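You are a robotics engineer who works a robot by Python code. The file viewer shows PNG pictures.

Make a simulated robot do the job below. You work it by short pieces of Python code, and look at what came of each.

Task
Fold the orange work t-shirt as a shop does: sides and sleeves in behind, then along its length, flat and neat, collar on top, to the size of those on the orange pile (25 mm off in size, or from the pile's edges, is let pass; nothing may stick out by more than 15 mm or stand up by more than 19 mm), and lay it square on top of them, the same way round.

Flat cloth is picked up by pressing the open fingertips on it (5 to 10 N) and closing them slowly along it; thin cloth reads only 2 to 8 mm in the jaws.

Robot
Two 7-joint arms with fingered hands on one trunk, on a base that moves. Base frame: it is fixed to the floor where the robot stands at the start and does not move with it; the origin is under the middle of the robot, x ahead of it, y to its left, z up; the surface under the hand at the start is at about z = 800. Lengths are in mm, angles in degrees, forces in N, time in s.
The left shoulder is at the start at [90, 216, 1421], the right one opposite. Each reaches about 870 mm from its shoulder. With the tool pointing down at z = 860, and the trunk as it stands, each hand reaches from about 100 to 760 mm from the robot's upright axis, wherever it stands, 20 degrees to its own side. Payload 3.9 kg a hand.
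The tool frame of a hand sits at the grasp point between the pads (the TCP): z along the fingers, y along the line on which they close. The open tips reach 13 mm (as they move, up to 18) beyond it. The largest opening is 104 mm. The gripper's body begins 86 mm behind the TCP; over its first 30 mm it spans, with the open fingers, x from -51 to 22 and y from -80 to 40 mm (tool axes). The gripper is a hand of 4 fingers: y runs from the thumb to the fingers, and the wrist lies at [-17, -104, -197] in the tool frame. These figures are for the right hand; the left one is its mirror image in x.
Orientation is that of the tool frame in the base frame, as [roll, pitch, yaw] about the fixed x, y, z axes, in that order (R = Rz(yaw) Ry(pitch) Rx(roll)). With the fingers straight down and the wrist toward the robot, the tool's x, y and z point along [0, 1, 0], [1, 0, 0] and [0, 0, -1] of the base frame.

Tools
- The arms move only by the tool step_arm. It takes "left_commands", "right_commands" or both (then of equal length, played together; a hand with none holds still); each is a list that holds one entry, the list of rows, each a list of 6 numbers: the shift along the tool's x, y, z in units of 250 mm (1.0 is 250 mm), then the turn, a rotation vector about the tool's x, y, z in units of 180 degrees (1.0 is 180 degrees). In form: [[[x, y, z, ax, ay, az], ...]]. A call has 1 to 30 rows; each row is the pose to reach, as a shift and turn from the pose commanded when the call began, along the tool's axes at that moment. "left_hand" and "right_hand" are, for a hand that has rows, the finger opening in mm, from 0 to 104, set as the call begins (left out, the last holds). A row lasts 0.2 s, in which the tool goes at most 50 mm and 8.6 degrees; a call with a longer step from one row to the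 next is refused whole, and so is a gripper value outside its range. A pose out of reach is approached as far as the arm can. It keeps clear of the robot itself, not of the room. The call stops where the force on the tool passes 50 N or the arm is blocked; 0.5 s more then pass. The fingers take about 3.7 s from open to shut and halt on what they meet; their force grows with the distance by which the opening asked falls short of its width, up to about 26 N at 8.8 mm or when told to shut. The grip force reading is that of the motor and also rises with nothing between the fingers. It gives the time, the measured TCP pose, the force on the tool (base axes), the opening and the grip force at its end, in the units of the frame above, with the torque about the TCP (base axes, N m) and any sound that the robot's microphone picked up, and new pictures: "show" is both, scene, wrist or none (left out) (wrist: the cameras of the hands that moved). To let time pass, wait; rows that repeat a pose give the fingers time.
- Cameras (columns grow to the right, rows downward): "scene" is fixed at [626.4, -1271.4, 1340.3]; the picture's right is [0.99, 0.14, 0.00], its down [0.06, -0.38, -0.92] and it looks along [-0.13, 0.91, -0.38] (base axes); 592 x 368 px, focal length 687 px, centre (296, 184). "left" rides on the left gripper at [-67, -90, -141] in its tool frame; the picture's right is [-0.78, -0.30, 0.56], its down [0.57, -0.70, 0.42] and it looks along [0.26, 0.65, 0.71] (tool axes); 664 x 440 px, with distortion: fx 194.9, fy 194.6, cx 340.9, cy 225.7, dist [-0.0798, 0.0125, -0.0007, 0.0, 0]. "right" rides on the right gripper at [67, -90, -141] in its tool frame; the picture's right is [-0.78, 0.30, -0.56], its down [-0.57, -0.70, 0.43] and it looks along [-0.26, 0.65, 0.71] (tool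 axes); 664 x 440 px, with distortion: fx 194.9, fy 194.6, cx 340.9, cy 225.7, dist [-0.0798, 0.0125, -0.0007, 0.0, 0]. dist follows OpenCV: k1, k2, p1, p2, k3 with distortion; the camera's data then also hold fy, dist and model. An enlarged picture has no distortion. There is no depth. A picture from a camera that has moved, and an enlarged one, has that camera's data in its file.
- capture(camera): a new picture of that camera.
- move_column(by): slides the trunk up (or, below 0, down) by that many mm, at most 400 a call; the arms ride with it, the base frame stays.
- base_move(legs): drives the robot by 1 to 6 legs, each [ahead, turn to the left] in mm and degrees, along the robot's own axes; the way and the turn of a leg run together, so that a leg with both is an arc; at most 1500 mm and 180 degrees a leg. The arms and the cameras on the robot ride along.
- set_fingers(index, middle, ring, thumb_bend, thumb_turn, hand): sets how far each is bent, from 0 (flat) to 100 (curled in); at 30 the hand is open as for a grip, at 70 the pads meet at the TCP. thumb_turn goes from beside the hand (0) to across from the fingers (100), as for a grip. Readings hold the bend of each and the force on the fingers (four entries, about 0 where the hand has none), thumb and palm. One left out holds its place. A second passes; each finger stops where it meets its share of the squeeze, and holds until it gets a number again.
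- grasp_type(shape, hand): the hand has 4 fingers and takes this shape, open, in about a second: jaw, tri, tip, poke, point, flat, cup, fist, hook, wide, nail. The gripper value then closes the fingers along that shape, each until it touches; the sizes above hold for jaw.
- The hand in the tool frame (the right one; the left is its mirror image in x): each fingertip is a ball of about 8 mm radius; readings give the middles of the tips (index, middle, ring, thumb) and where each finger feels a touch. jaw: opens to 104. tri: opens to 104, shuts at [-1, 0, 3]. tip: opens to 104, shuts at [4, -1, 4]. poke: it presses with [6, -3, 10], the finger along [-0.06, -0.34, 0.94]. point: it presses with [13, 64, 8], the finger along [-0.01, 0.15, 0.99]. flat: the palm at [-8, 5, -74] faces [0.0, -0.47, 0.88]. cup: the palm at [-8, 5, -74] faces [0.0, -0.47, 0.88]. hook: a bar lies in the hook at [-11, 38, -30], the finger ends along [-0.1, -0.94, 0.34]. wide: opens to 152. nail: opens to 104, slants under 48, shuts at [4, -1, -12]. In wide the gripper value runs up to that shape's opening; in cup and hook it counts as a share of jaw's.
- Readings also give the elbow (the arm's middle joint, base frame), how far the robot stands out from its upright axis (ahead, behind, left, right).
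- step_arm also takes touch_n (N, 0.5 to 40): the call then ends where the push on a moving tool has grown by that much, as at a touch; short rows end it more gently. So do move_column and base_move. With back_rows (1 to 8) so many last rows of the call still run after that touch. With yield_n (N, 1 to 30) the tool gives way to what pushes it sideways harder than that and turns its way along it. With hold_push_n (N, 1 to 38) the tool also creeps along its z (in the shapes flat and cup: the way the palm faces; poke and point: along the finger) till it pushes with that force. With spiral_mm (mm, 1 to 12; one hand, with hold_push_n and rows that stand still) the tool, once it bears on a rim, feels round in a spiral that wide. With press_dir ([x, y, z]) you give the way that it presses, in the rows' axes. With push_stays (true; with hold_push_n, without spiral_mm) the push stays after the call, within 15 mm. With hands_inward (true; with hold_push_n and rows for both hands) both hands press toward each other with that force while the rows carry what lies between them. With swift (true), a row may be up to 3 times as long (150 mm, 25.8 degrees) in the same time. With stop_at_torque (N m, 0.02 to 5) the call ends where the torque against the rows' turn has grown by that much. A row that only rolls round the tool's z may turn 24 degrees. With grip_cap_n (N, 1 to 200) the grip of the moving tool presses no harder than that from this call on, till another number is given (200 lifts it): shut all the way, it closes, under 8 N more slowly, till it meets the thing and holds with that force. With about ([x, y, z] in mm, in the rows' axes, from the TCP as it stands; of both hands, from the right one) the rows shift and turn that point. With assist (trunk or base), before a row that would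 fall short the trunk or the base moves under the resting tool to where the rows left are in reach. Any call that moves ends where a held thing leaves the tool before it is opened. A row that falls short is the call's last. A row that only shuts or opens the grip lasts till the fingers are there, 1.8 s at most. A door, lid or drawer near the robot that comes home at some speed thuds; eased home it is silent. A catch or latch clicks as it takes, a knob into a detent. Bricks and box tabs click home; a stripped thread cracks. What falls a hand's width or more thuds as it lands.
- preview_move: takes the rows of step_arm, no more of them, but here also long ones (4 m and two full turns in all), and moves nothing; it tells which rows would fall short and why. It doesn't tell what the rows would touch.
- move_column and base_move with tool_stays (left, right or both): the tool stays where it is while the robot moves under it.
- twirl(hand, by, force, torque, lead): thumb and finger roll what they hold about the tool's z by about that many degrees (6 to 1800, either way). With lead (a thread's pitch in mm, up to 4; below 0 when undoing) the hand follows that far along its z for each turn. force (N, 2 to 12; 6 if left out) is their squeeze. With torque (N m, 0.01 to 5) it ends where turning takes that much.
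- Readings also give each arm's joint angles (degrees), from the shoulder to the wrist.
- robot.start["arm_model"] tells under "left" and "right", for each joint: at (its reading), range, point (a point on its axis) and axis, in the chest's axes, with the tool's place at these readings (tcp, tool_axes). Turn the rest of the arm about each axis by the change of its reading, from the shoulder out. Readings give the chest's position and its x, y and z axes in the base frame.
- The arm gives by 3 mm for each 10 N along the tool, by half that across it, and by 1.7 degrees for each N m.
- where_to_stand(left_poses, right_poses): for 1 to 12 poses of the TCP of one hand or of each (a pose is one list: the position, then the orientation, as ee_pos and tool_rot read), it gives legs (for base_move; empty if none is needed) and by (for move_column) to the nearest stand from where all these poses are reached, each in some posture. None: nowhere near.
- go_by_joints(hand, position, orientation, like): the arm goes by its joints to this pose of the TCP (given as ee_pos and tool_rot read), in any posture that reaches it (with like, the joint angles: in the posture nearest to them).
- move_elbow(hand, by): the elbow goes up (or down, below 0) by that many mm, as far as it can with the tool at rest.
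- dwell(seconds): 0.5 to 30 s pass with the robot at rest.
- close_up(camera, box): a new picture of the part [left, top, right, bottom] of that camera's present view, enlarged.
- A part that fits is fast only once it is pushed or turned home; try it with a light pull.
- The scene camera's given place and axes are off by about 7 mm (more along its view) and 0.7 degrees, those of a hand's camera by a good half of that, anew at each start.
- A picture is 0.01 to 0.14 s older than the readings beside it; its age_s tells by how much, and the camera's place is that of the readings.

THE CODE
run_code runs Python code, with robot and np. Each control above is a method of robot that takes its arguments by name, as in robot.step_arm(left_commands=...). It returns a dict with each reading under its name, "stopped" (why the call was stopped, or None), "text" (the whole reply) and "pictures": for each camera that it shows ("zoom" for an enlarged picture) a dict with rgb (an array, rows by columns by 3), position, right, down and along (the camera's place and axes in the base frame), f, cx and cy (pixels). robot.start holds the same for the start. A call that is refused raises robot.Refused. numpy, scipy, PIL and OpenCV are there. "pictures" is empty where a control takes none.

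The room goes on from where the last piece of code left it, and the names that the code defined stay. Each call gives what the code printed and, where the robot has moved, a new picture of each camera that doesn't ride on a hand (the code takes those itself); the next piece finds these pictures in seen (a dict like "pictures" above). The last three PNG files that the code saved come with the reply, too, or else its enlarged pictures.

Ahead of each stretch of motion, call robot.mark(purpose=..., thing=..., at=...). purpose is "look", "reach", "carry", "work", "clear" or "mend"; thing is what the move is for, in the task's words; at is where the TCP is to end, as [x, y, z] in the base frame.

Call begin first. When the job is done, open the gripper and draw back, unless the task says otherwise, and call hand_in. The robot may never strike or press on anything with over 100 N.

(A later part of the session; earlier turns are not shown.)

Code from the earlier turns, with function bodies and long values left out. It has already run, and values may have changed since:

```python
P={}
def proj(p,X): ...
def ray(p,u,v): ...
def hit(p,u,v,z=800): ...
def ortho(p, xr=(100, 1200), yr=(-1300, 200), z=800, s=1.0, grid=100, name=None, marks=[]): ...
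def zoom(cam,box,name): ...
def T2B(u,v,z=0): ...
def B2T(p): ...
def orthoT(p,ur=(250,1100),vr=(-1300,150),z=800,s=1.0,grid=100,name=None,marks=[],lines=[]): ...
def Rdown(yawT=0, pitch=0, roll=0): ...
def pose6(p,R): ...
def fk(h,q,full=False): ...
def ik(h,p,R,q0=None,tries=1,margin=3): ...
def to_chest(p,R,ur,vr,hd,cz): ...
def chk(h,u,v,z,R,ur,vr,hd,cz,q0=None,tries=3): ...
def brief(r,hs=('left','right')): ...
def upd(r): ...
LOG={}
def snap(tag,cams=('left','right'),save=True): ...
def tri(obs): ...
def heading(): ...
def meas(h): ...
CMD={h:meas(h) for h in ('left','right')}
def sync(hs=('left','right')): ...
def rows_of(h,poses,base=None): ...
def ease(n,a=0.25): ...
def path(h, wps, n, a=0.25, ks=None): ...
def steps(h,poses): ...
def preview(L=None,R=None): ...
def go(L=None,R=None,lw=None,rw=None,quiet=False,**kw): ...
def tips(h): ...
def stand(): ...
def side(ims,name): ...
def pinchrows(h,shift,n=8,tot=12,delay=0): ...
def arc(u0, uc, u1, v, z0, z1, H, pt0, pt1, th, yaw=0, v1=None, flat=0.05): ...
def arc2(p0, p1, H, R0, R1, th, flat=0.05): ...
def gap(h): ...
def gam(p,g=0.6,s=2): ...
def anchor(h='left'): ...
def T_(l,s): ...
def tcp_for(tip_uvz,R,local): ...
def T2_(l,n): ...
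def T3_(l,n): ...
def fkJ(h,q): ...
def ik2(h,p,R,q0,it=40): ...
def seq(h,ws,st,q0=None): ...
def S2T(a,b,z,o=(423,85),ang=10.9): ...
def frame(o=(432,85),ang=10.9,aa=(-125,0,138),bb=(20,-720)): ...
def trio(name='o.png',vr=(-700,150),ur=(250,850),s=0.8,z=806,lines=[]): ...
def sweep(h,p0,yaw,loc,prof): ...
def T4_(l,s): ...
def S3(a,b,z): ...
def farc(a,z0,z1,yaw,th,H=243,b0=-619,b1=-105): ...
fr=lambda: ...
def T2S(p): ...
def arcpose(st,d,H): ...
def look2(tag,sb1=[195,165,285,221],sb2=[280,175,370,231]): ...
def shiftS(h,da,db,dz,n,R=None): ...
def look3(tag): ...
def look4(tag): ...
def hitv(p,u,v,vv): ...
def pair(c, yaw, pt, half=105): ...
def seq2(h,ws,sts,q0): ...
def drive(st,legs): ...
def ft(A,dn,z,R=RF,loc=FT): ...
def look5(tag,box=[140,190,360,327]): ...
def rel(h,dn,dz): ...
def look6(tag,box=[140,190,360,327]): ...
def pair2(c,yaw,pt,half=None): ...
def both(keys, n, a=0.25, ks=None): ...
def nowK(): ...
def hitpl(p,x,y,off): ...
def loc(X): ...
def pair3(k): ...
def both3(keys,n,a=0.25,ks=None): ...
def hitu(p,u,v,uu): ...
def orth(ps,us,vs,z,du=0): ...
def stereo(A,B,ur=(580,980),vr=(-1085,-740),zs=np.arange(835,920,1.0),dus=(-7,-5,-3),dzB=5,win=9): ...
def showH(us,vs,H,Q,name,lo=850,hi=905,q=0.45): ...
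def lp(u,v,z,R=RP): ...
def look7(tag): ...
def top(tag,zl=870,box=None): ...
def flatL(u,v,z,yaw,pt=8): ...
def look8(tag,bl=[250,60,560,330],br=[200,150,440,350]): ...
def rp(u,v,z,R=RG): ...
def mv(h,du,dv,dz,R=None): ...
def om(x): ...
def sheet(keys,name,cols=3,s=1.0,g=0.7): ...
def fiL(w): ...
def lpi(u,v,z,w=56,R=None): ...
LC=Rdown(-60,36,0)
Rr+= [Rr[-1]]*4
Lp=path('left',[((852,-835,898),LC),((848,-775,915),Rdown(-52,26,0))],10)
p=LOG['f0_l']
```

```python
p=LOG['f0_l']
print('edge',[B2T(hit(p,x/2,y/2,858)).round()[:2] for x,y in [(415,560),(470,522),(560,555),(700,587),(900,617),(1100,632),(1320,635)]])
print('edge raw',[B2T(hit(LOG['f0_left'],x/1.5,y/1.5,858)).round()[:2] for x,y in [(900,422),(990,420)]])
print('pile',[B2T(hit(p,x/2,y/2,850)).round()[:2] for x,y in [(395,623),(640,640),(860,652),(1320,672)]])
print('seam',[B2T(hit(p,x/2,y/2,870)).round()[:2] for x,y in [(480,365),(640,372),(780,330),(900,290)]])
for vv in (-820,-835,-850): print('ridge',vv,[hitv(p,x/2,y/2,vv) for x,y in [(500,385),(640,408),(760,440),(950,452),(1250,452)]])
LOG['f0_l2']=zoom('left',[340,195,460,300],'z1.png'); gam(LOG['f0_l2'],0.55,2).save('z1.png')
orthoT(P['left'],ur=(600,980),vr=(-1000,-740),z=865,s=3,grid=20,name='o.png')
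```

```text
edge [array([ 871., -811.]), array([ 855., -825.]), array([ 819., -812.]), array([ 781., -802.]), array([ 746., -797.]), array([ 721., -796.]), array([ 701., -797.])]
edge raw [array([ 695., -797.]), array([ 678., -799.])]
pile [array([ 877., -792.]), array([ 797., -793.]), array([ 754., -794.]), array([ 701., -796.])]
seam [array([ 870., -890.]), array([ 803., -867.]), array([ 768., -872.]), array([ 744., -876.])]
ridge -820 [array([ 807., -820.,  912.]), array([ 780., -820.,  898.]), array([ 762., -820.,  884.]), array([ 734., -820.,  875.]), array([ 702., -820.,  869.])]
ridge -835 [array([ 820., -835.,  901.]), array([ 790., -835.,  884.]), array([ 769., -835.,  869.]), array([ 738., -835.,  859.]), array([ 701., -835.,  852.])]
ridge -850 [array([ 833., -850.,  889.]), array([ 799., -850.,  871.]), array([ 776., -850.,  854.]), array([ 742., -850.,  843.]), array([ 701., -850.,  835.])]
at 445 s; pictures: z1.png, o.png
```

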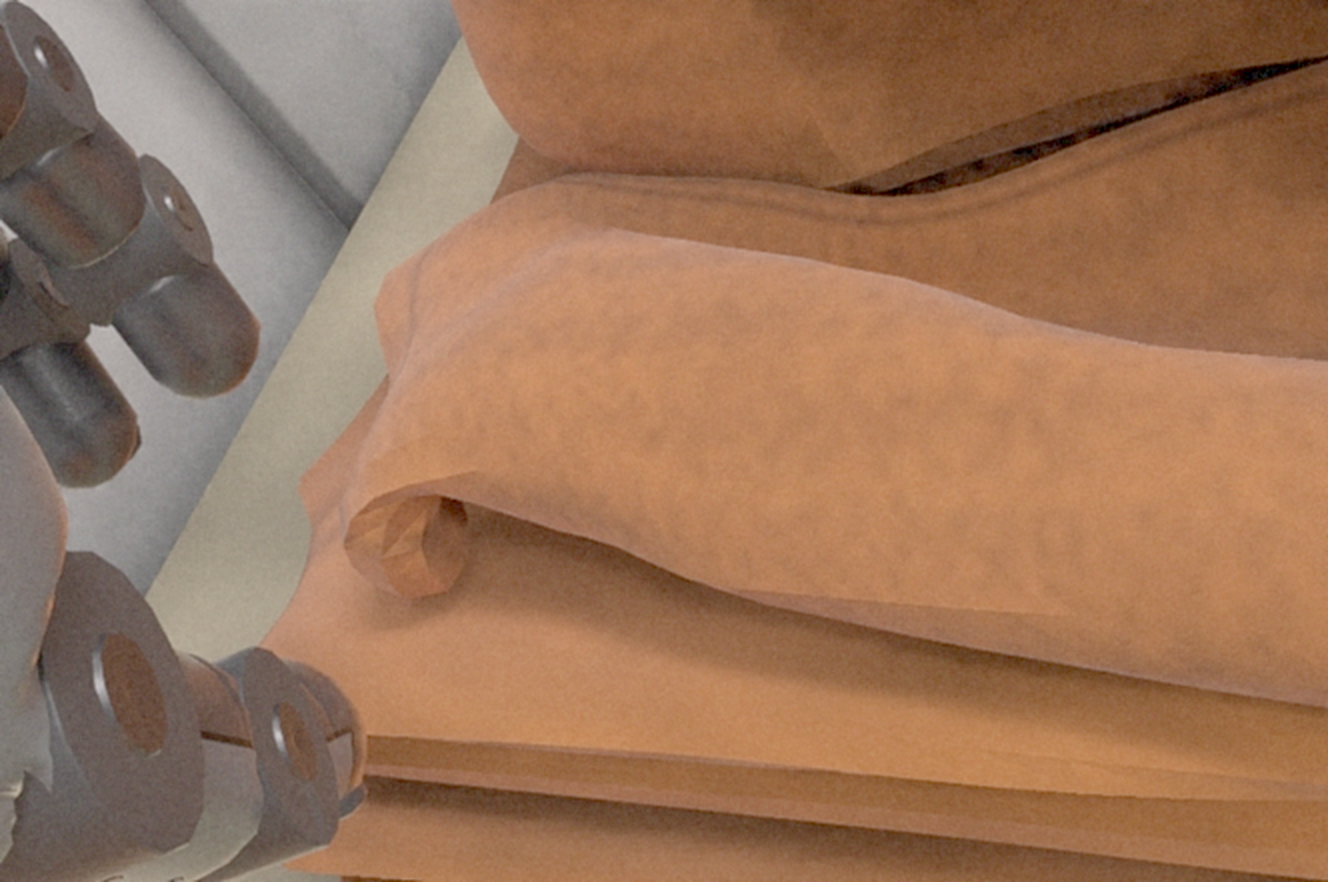

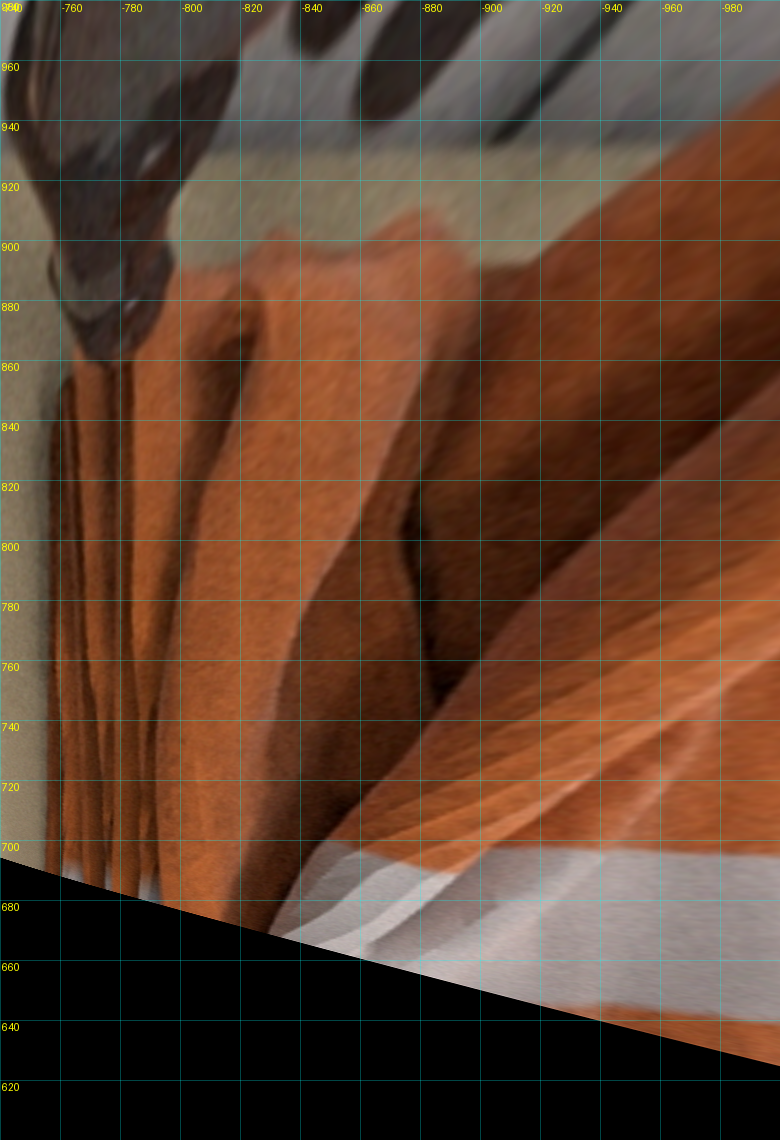

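```python
YF=-56
robot.mark(purpose='mend',thing='orange work t-shirt: press the tucked hem edge flat',at=[float(x) for x in T2B(*flatL(845,-868,868,YF,29)[0])])
Lp=path('left',[((815,-720,895),Rdown(-55,27,0)),flatL(828,-785,925,YF,29)],10)
Rr=path('right',[((864,-935,1000),Rdown(85,14,-8))],10)
print(flatL(828,-785,925,YF,29)[0])
preview(Lp,Rr)
preview(Lp+[(T2B(*flatL(840,-820,915,YF,29)[0]),Rdown(YF,29)),(T2B(*flatL(845,-855,905,YF,29)[0]),Rdown(YF,29)),(T2B(*flatL(845,-868,864,YF,29)[0]),Rdown(YF,29))],None)
```

```text
(np.float64(772.188926438631), np.float64(-721.9278888768065), np.float64(856.9924058182397))
L steps [18.8  0.8]
R steps [5.4 0.5]
every row is in reach
left fingertips at the last pose, as now bent (base frame): [[552.0, -927.0, 866.0], [571.0, -920.0, 866.0], [590.0, -911.0, 868.0], [546.0, -881.0, 842.0]]
right fingertips at the last pose, as now bent (base frame): [[580.0, -1124.0, 997.0], [596.0, -1130.0, 997.0], [611.0, -1140.0, 1004.0], [581.0, -1141.0, 994.0]]
L steps [43.   0.8]
every row is in reach
left fingertips at the last pose, as now bent (base frame): [[547.0, -1011.0, 805.0], [565.0, -1005.0, 805.0], [585.0, -996.0, 807.0], [541.0, -966.0, 781.0]]
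at 445 s; pictures: scene
```

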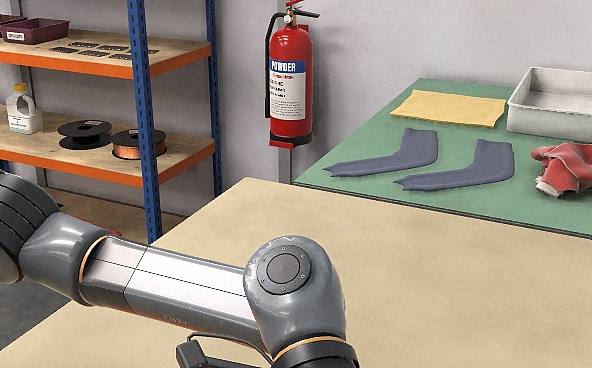

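```python
import inspect,time
look8('c0')
preview(Lp,Rr)
print([ (B2T(p).round(),) for p,_ in Lp]); print([ (B2T(p).round(),) for p,_ in Rr])
```

```text
L steps [18.8  0.8]
R steps [5.4 0.5]
every row is in reach
left fingertips at the last pose, as now bent (base frame): [[552.0, -927.0, 866.0], [571.0, -920.0, 866.0], [590.0, -911.0, 868.0], [546.0, -881.0, 842.0]]
right fingertips at the last pose, as now bent (base frame): [[580.0, -1124.0, 997.0], [596.0, -1130.0, 997.0], [611.0, -1140.0, 1004.0], [581.0, -1141.0, 994.0]]
[(array([ 847., -771.,  915.]),), (array([ 843., -759.,  913.]),), (array([ 835., -742.,  909.]),), (array([ 826., -729.,  903.]),), (array([ 817., -721.,  897.]),), (array([ 809., -719.,  889.]),), (array([ 797., -718.,  879.]),), (array([ 784., -719.,  868.]),), (array([ 775., -721.,  860.]),), (array([ 772., -722.,  857.]),)]
[(array([ 868., -896., 1003.]),), (array([ 868., -899., 1003.]),), (array([ 867., -904., 1002.]),), (array([ 867., -910., 1002.]),), (array([ 866., -915., 1001.]),), (array([ 865., -920., 1001.]),), (array([ 865., -926., 1001.]),), (array([ 864., -931., 1000.]),), (array([ 864., -934., 1000.]),), (array([ 864., -935., 1000.]),)]
at 445 s; pictures: scene, a.png, z1.png, z2.png
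```

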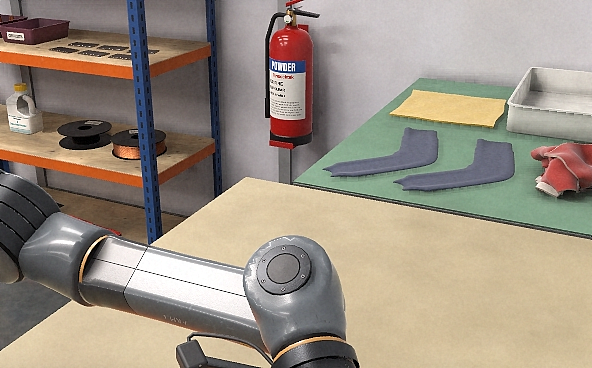

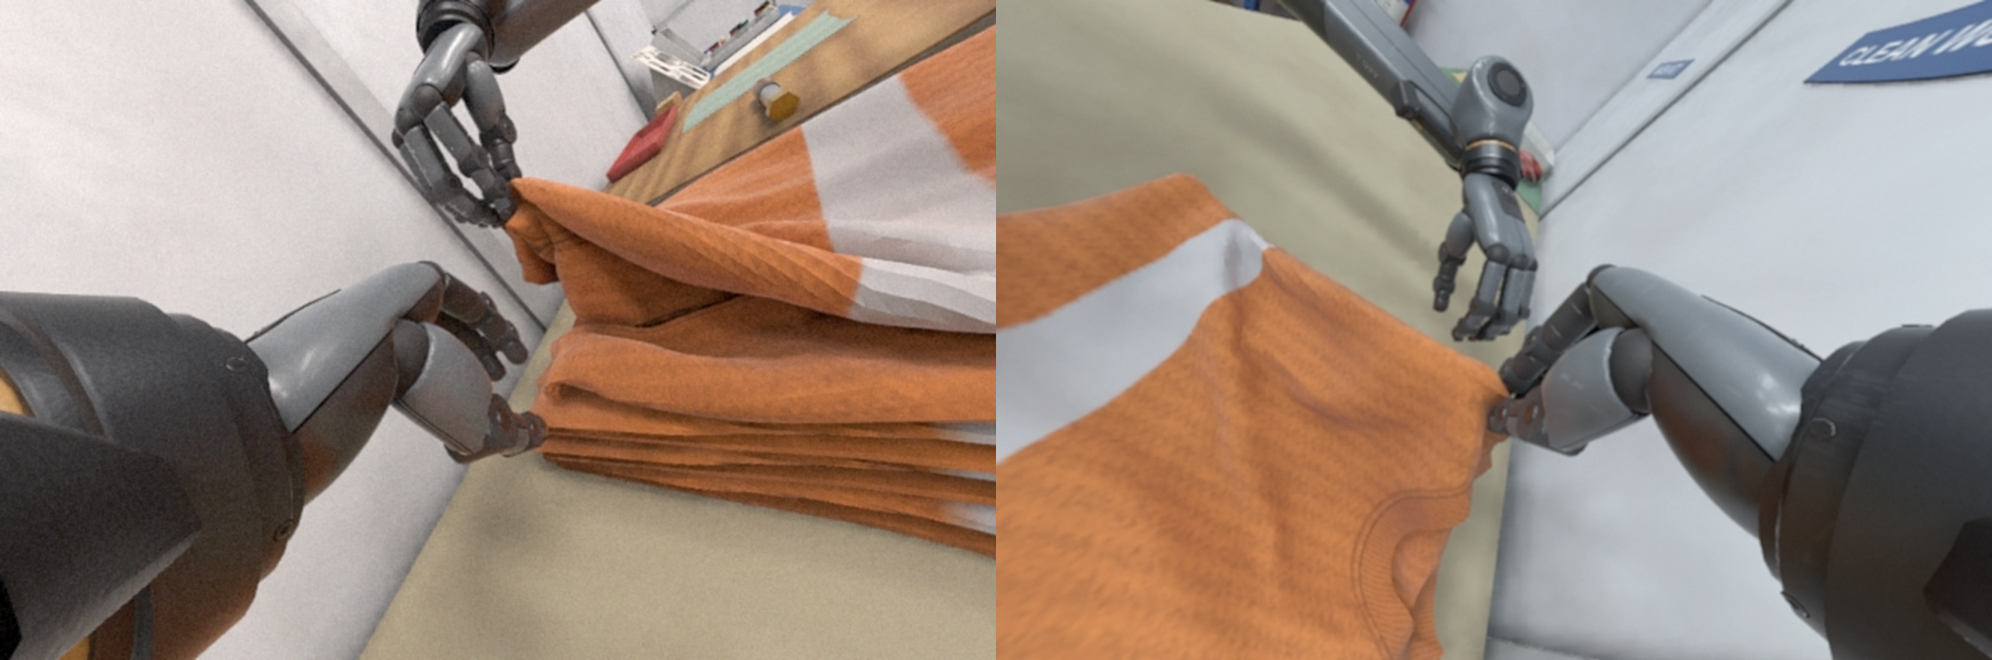

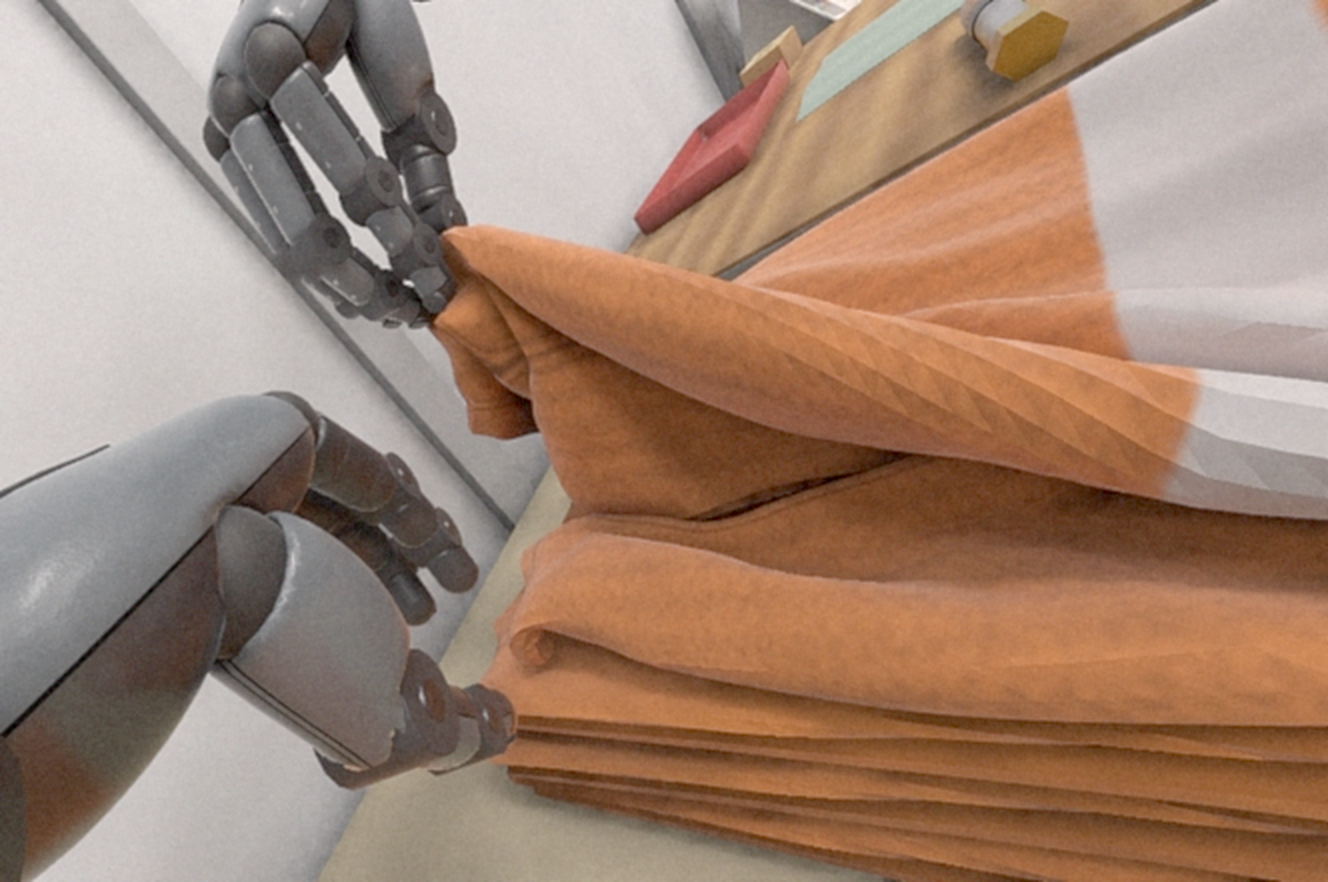

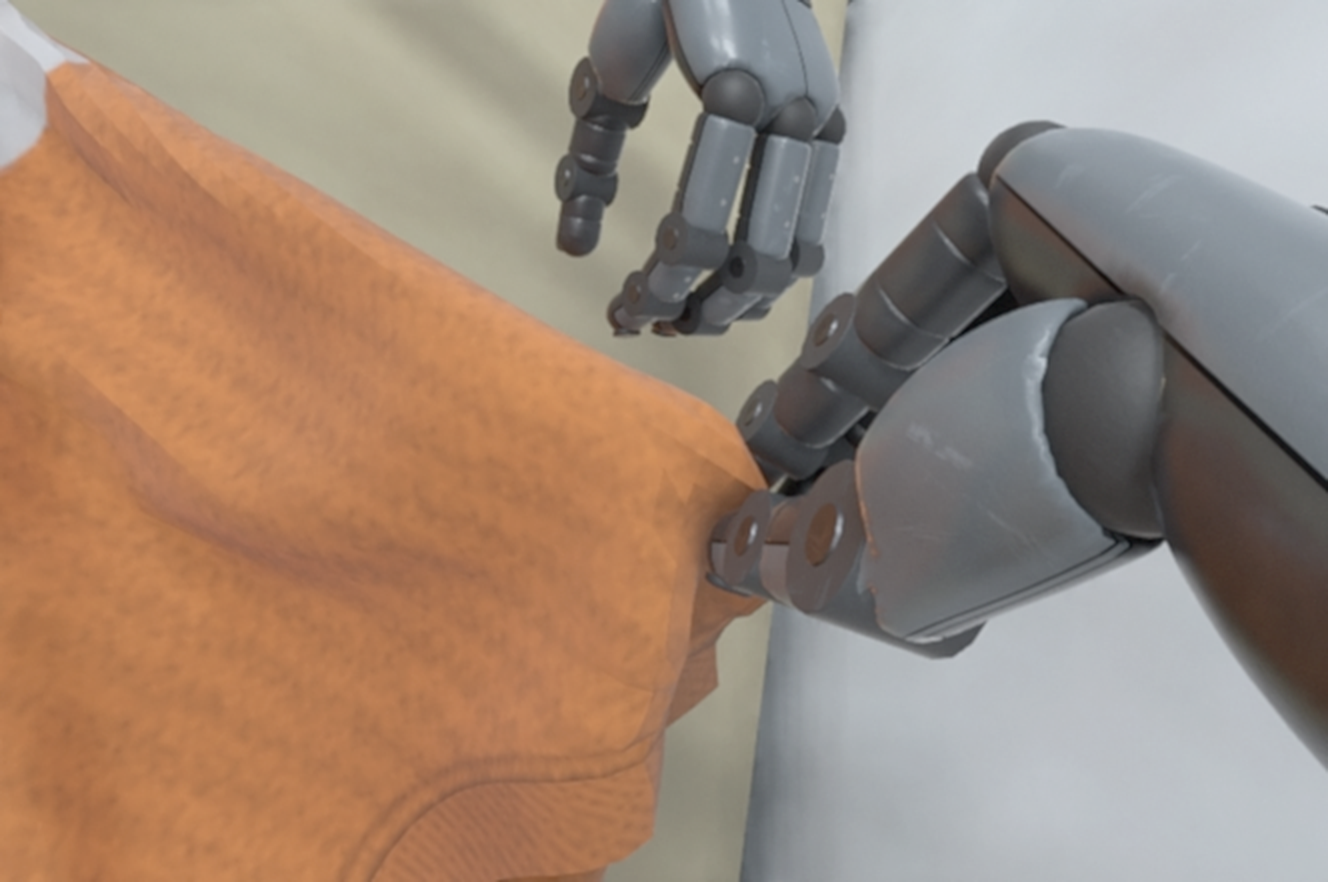

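```python
robot.mark(purpose='mend',thing='orange work t-shirt: press the tucked hem edge flat',at=list(map(float,T2B(*flatL(845,-868,866,YF,29)[0]))))
r=go(Lp,Rr)
r=upd(robot.grasp_type(shape='flat',hand='left'))
print(r['text'])
print(tips('left'),gap('right'))
look8('c1')
```

```text
t 447.7 stopped None robot [-54.0, -933.5, -3.3] chest z 1231.9
  left uvz [ 771.6 -721.9  856.8] rot [151.1, -0.4, 18.8] F [0.2, -0.2, 0.4] w 34.2 g 0.2 q [21.3, 17.2, -7.8, 65.0, -94.3, 61.9, 96.0]
  right uvz [ 863.6 -935.  1001.1] rot [166.2, 7.9, 157.4] F [0.0, -0.2, -0.5] w 0.0 g 15.9 q [37.8, 35.0, -9.5, 69.0, -98.6, 75.3, 111.5]
  >> ["left joints allow a turn about the tool's z of: [360.0, -60.0]", "right joints allow a turn about the tool's z of: [60.0, -300.0]"]
t: 448.7
left_ee_pos: [552.3, -900.7, 856.7]
left_tool_rot: [151.1, -0.4, 18.8]
left_wrist_force: [0.5, -0.3, 0.4]
left_wrist_torque: [0.07, 0.05, -0.05]
left_width: 96.0
left_grip_force: 0.1
left_shape: flat
left_bend: [1.0, 3.0, 6.0, 35.0, 4.0]
left_finger forces: [0.0, 0.0, 0.0, 0.0, 0.1, 0.0]
left_fingertips: [[-16.8, 94.2, -21.1], [10.8, 102.2, -17.9], [37.2, 89.5, -16.8], [-43.5, 53.7, -45.7]]
left_joint angles: [21.3, 17.2, -7.8, 65.0, -94.3, 61.9, 96.1]
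left_elbow: [172.0, -650.0, 984.6]
right_ee_pos: [584.4, -1130.7, 1001.0]
right_tool_rot: [166.3, 7.9, 157.4]
right_wrist_force: [-0.1, -0.1, -0.4]
right_wrist_torque: [0.03, -0.03, 0.0]
right_width: 0.0
right_grip_force: 15.9
right_shape: jaw
right_bend: [69.0, 70.0, 72.0, 70.0, 100.0]
right_finger forces: [0.1, 0.0, 0.0, 0.0, 0.0, 0.0]
right_fingertips: [[6.6, 3.3, 3.9], [-11.3, 3.3, 6.2], [-28.8, 1.4, 1.8], [-0.4, -13.1, 4.0]]
right_joint angles: [37.8, 35.0, -9.5, 69.0, -98.7, 75.3, 111.5]
right_elbow: [196.9, -1309.2, 1069.1]
trunk travel left (down, up): [-684.0, 256.0]
robot x, y, heading: [-54.0, -933.5, -3.3]
stands out: [700.0, 240.0, 360.0, 440.0]
chest position: [-55.8, -931.5, 1231.9]
chest axes: [[0.9981, -0.0618, -0.0002], [0.0618, 0.9981, 0.0001], [0.0002, -0.0001, 1.0]]
[[ 798.  -791.2  920.6]
 [ 825.6 -782.7  921.8]
 [ 841.6 -759.1  914.9]
 [ 749.3 -767.   922.4]] [17.8, 19.8, 32.0]
at 449 s; pictures: scene, a.png, z1.png, z2.png
```

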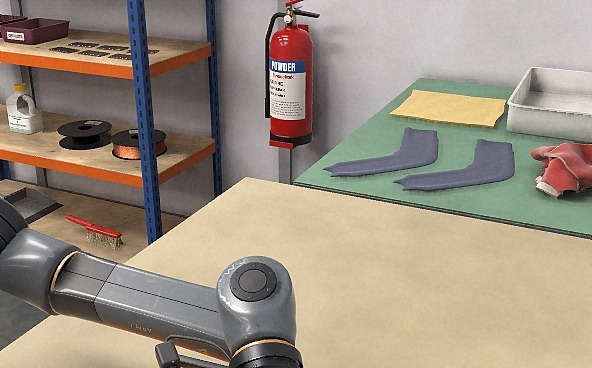

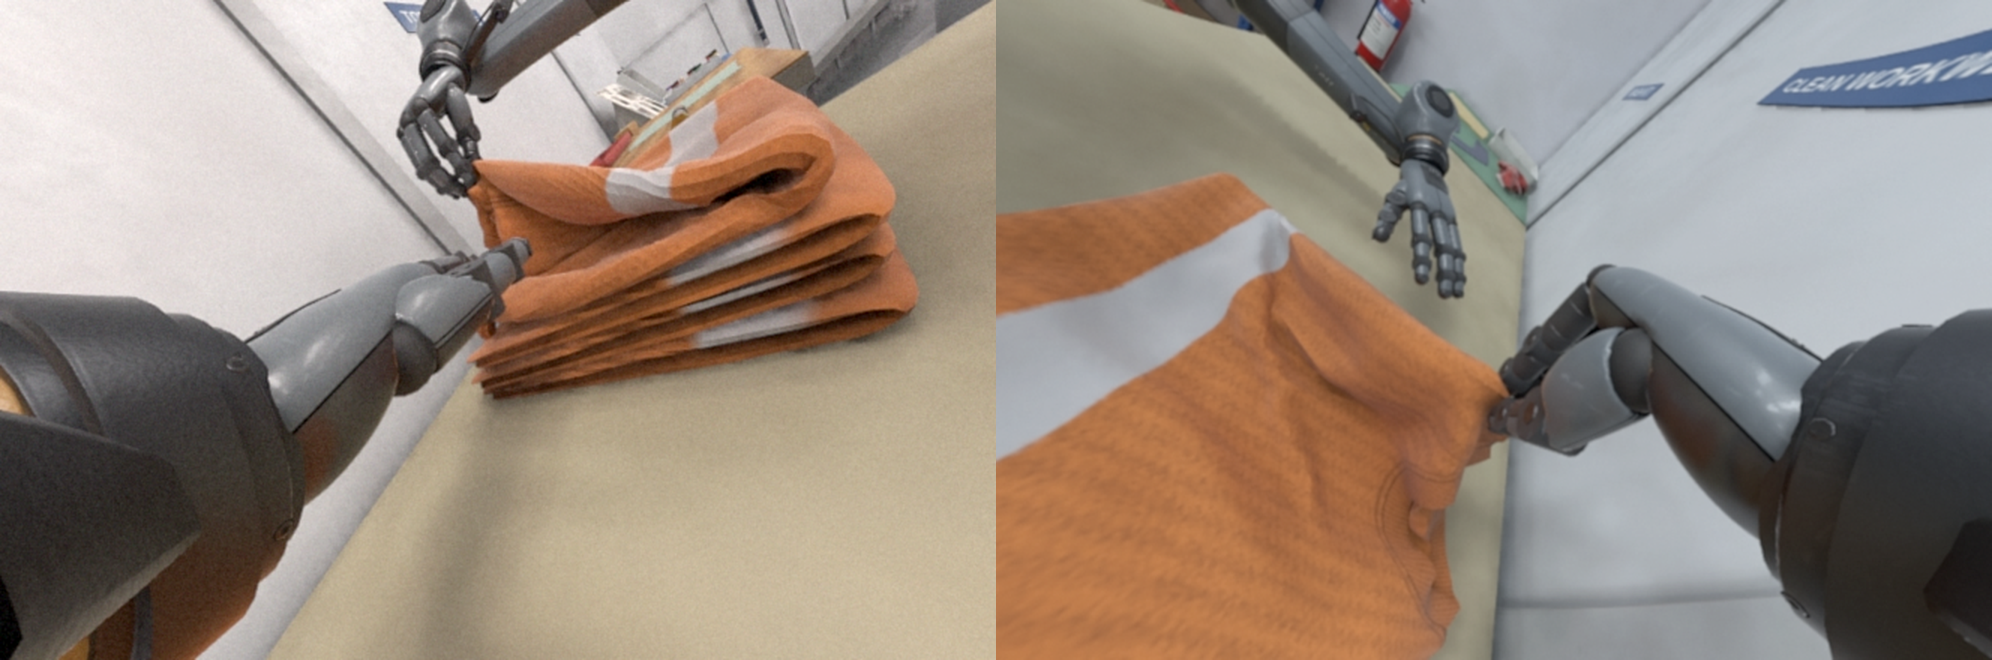

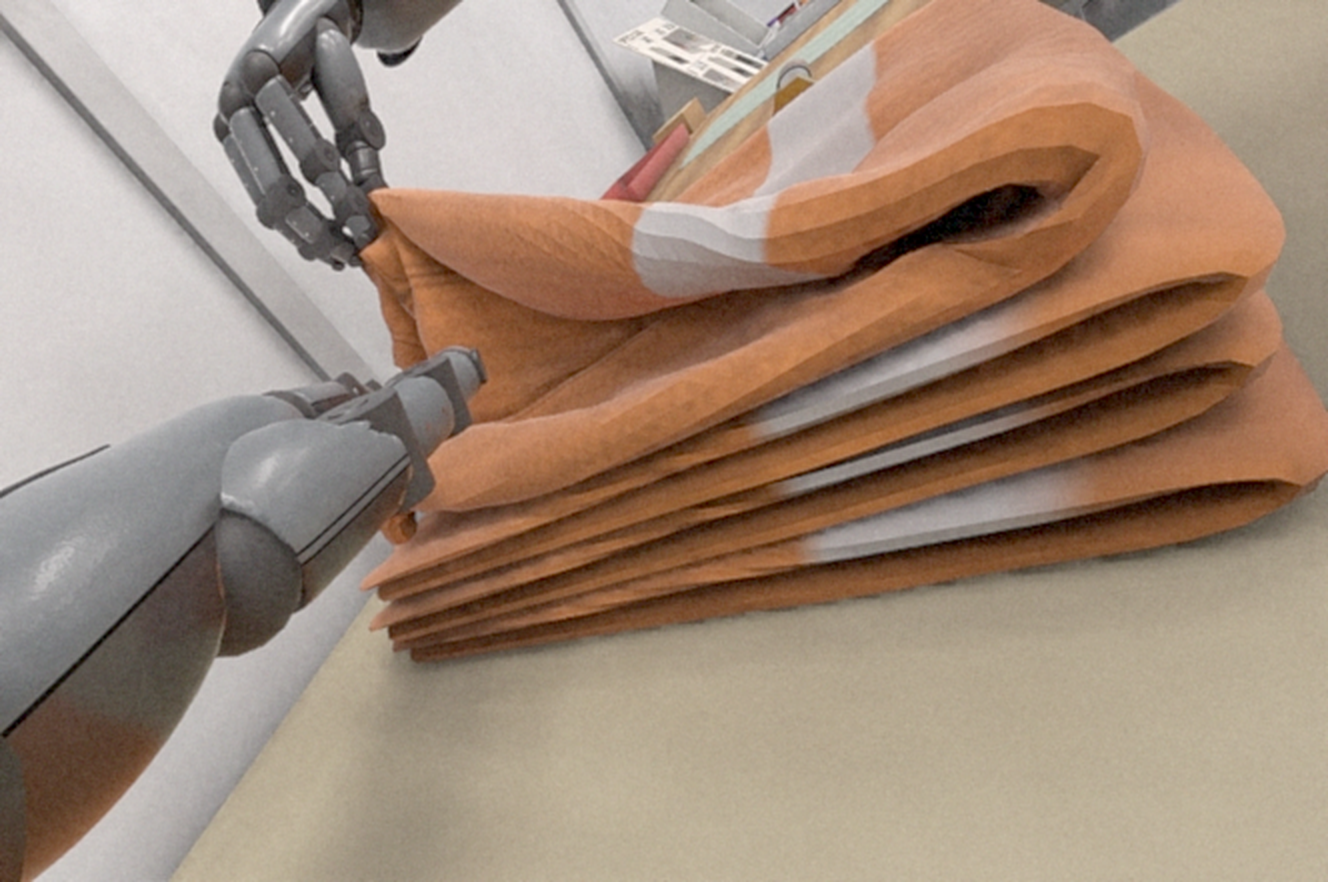

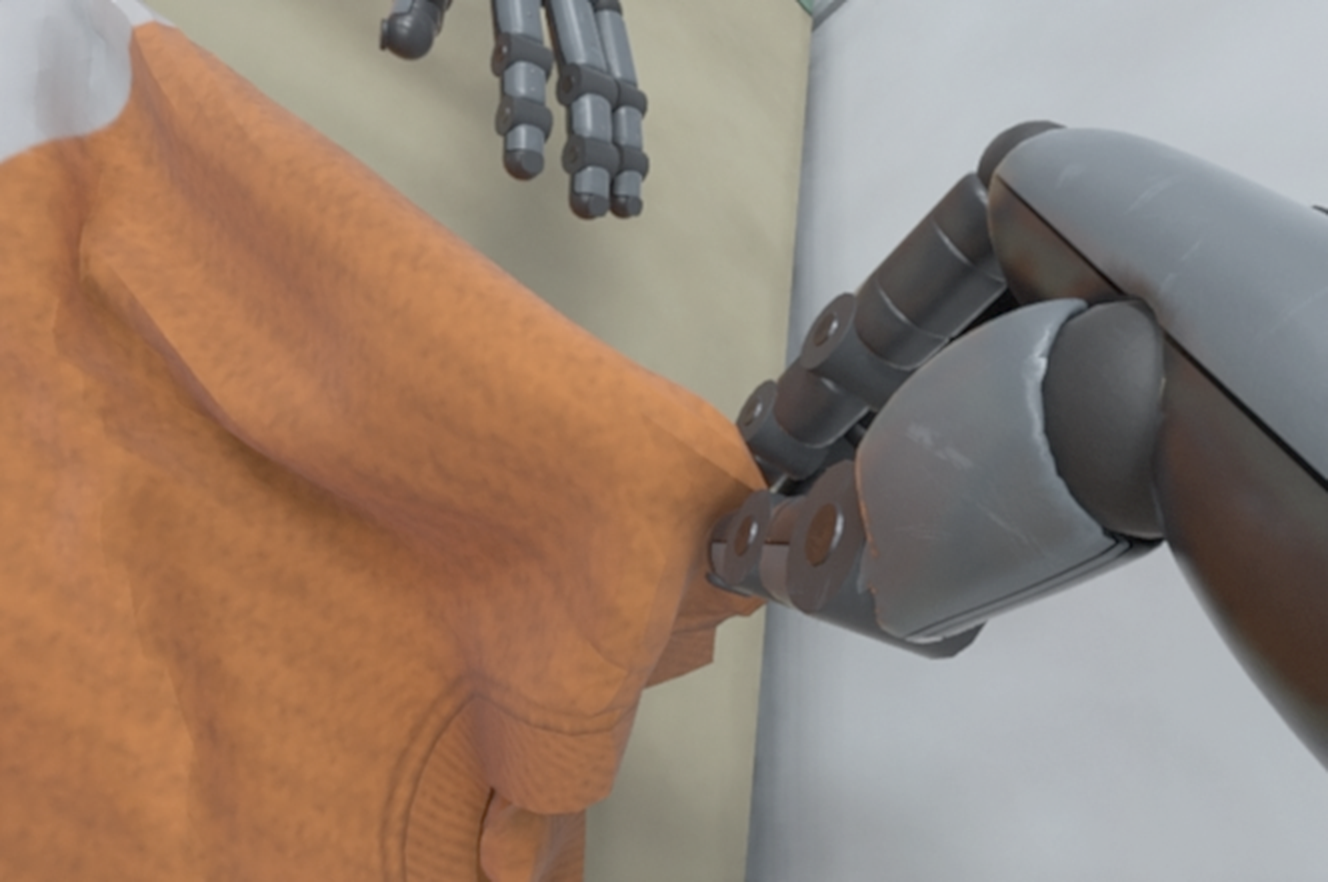

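```python
L=path('left',[flatL(842,-818,914,YF,29),flatL(852,-852,902,YF,29)],8)
preview(L)
r=go(L)
print(tips('left'),gap('right'))
look8('c2')
```

```text
L steps [12.5  0. ]
every row is in reach
left fingertips at the last pose, as now bent (base frame): [[566.0, -1045.0, 899.0], [595.0, -1046.0, 899.0], [617.0, -1027.0, 893.0], [524.0, -1010.0, 899.0]]
t 450.8 stopped None robot [-54.0, -933.5, -3.3] chest z 1231.8
  left uvz [ 796.4 -789.4  833.7] rot [150.8, -0.3, 18.8] F [0.4, -0.6, 0.4] w 0.0 g 0.1 q [25.8, 12.0, -14.5, 57.3, -93.2, 53.8, 93.8]
  >> ["left joints allow a turn about the tool's z of: [70.0, -60.0]"]
[[ 822.9 -859.4  901.6]
 [ 851.4 -850.9  901.8]
 [ 868.8 -826.9  901.7]
 [ 776.5 -834.1  901.8]] [17.8, 19.8, 32.0]
at 451 s; pictures: scene, a.png, z1.png, z2.png
```

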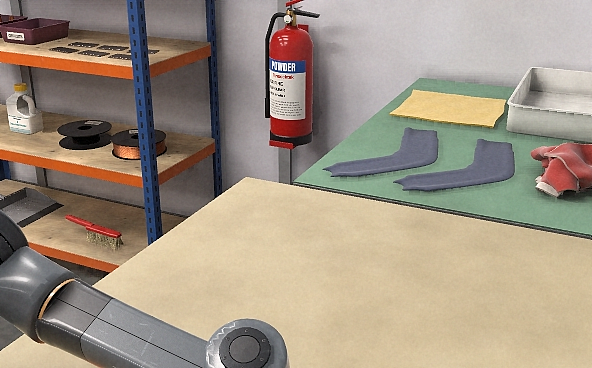

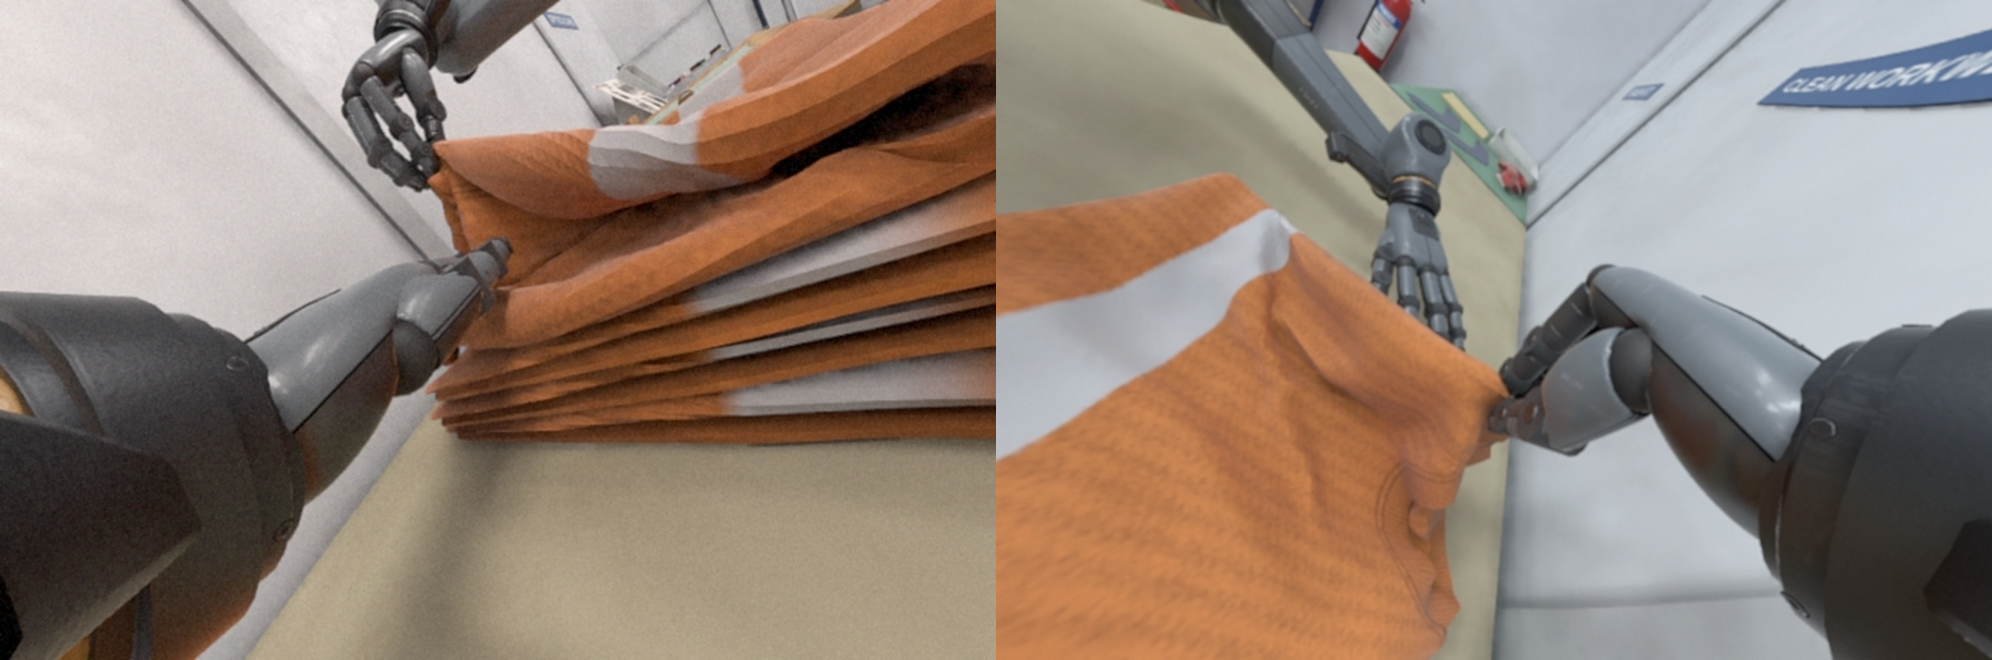

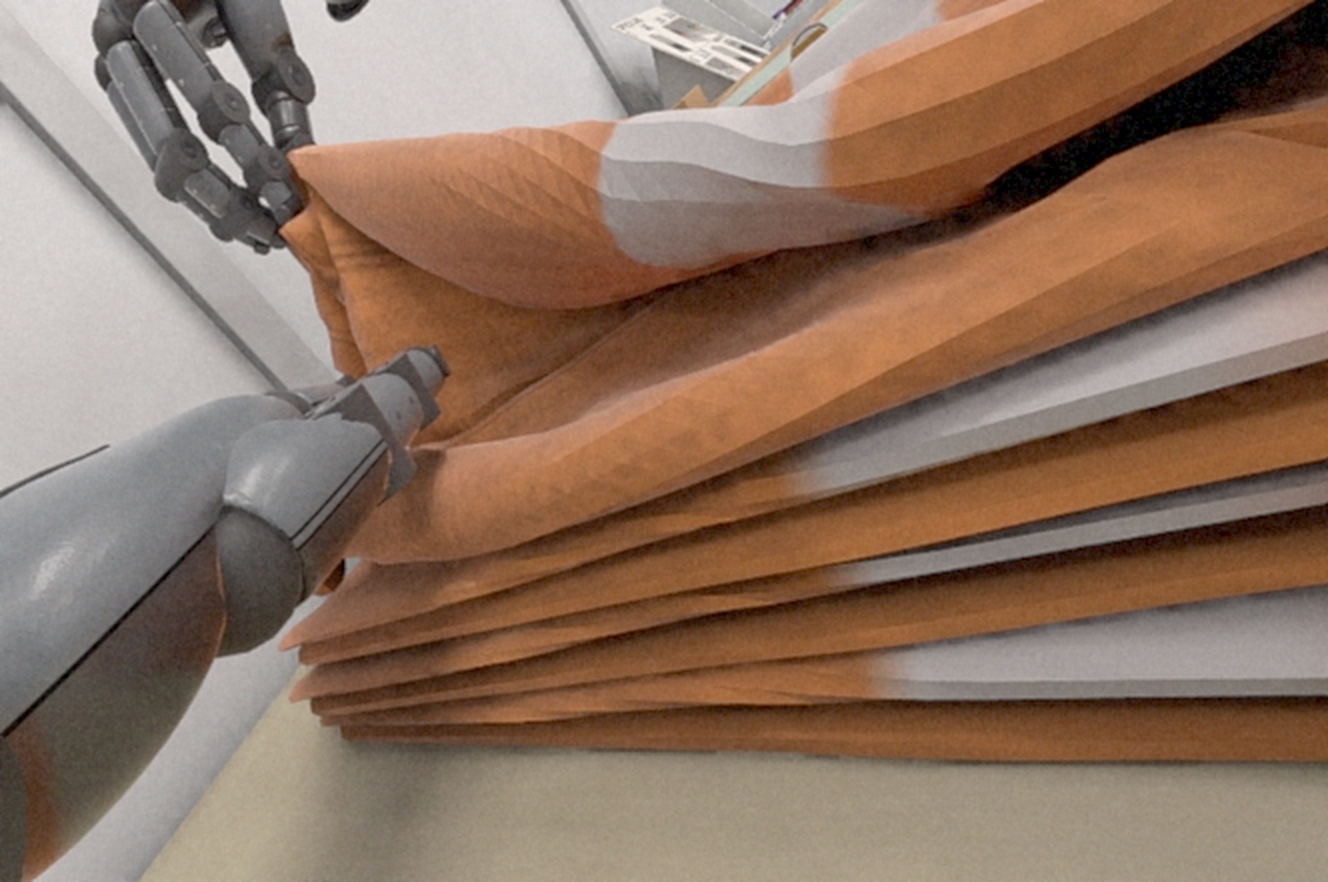

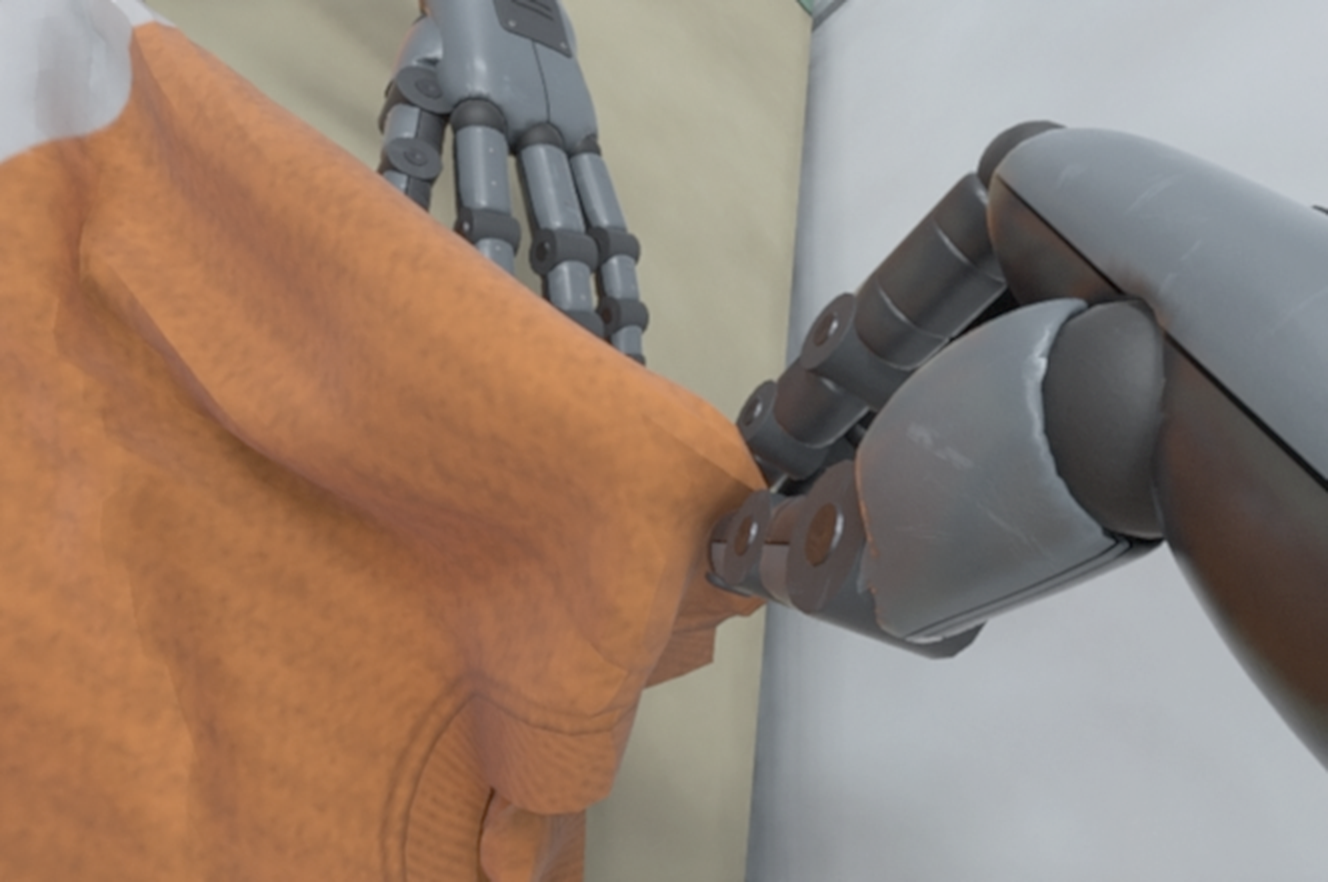

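```python
L=path('left',[flatL(852,-858,886,YF,29),flatL(852,-864,874,YF,29),flatL(852,-864,858,YF,29)],10,a=0.15)
preview(L)
r=go(L,touch_n=11)
print(tips('left'),r['left_finger forces'],r['left_wrist_torque'])
look8('c3')
```

```text
L steps [5.7 0. ]
every row is in reach
left fingertips at the last pose, as now bent (base frame): [[562.0, -1058.0, 858.0], [592.0, -1059.0, 858.0], [615.0, -1040.0, 858.0], [525.0, -1022.0, 858.0]]
t 453.5 stopped stopped in row 10 (left hand): the force on the tool changed by as much as was asked; the commanded pose now lies on the row's line, as far along as the tool got robot [-54.0, -933.5, -3.3] chest z 1231.7
  left uvz [ 797.  -801.5  801.3] rot [150.3, -0.3, 18.6] F [-0.3, -0.5, 4.5] w 0.0 g 0.1 q [27.0, 10.4, -17.5, 50.1, -87.3, 50.7, 86.4]
  >> ["left joints allow a turn about the tool's z of: [50.0, -40.0]", "stopped in row 10 (left hand): the force on the tool changed by as much as was asked; the commanded pose now lies on the row's line, as far along as the tool got"]
[[ 823.  -868.8  866.1]
 [ 852.  -863.6  868.4]
 [ 869.2 -841.1  870.2]
 [ 775.7 -846.2  868.6]] [0.1, 0.0, 0.0, 0.0, 0.0, 0.0] [0.0, 0.07, -0.04]
at 456 s; pictures: scene, a.png, z1.png, z2.png
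```

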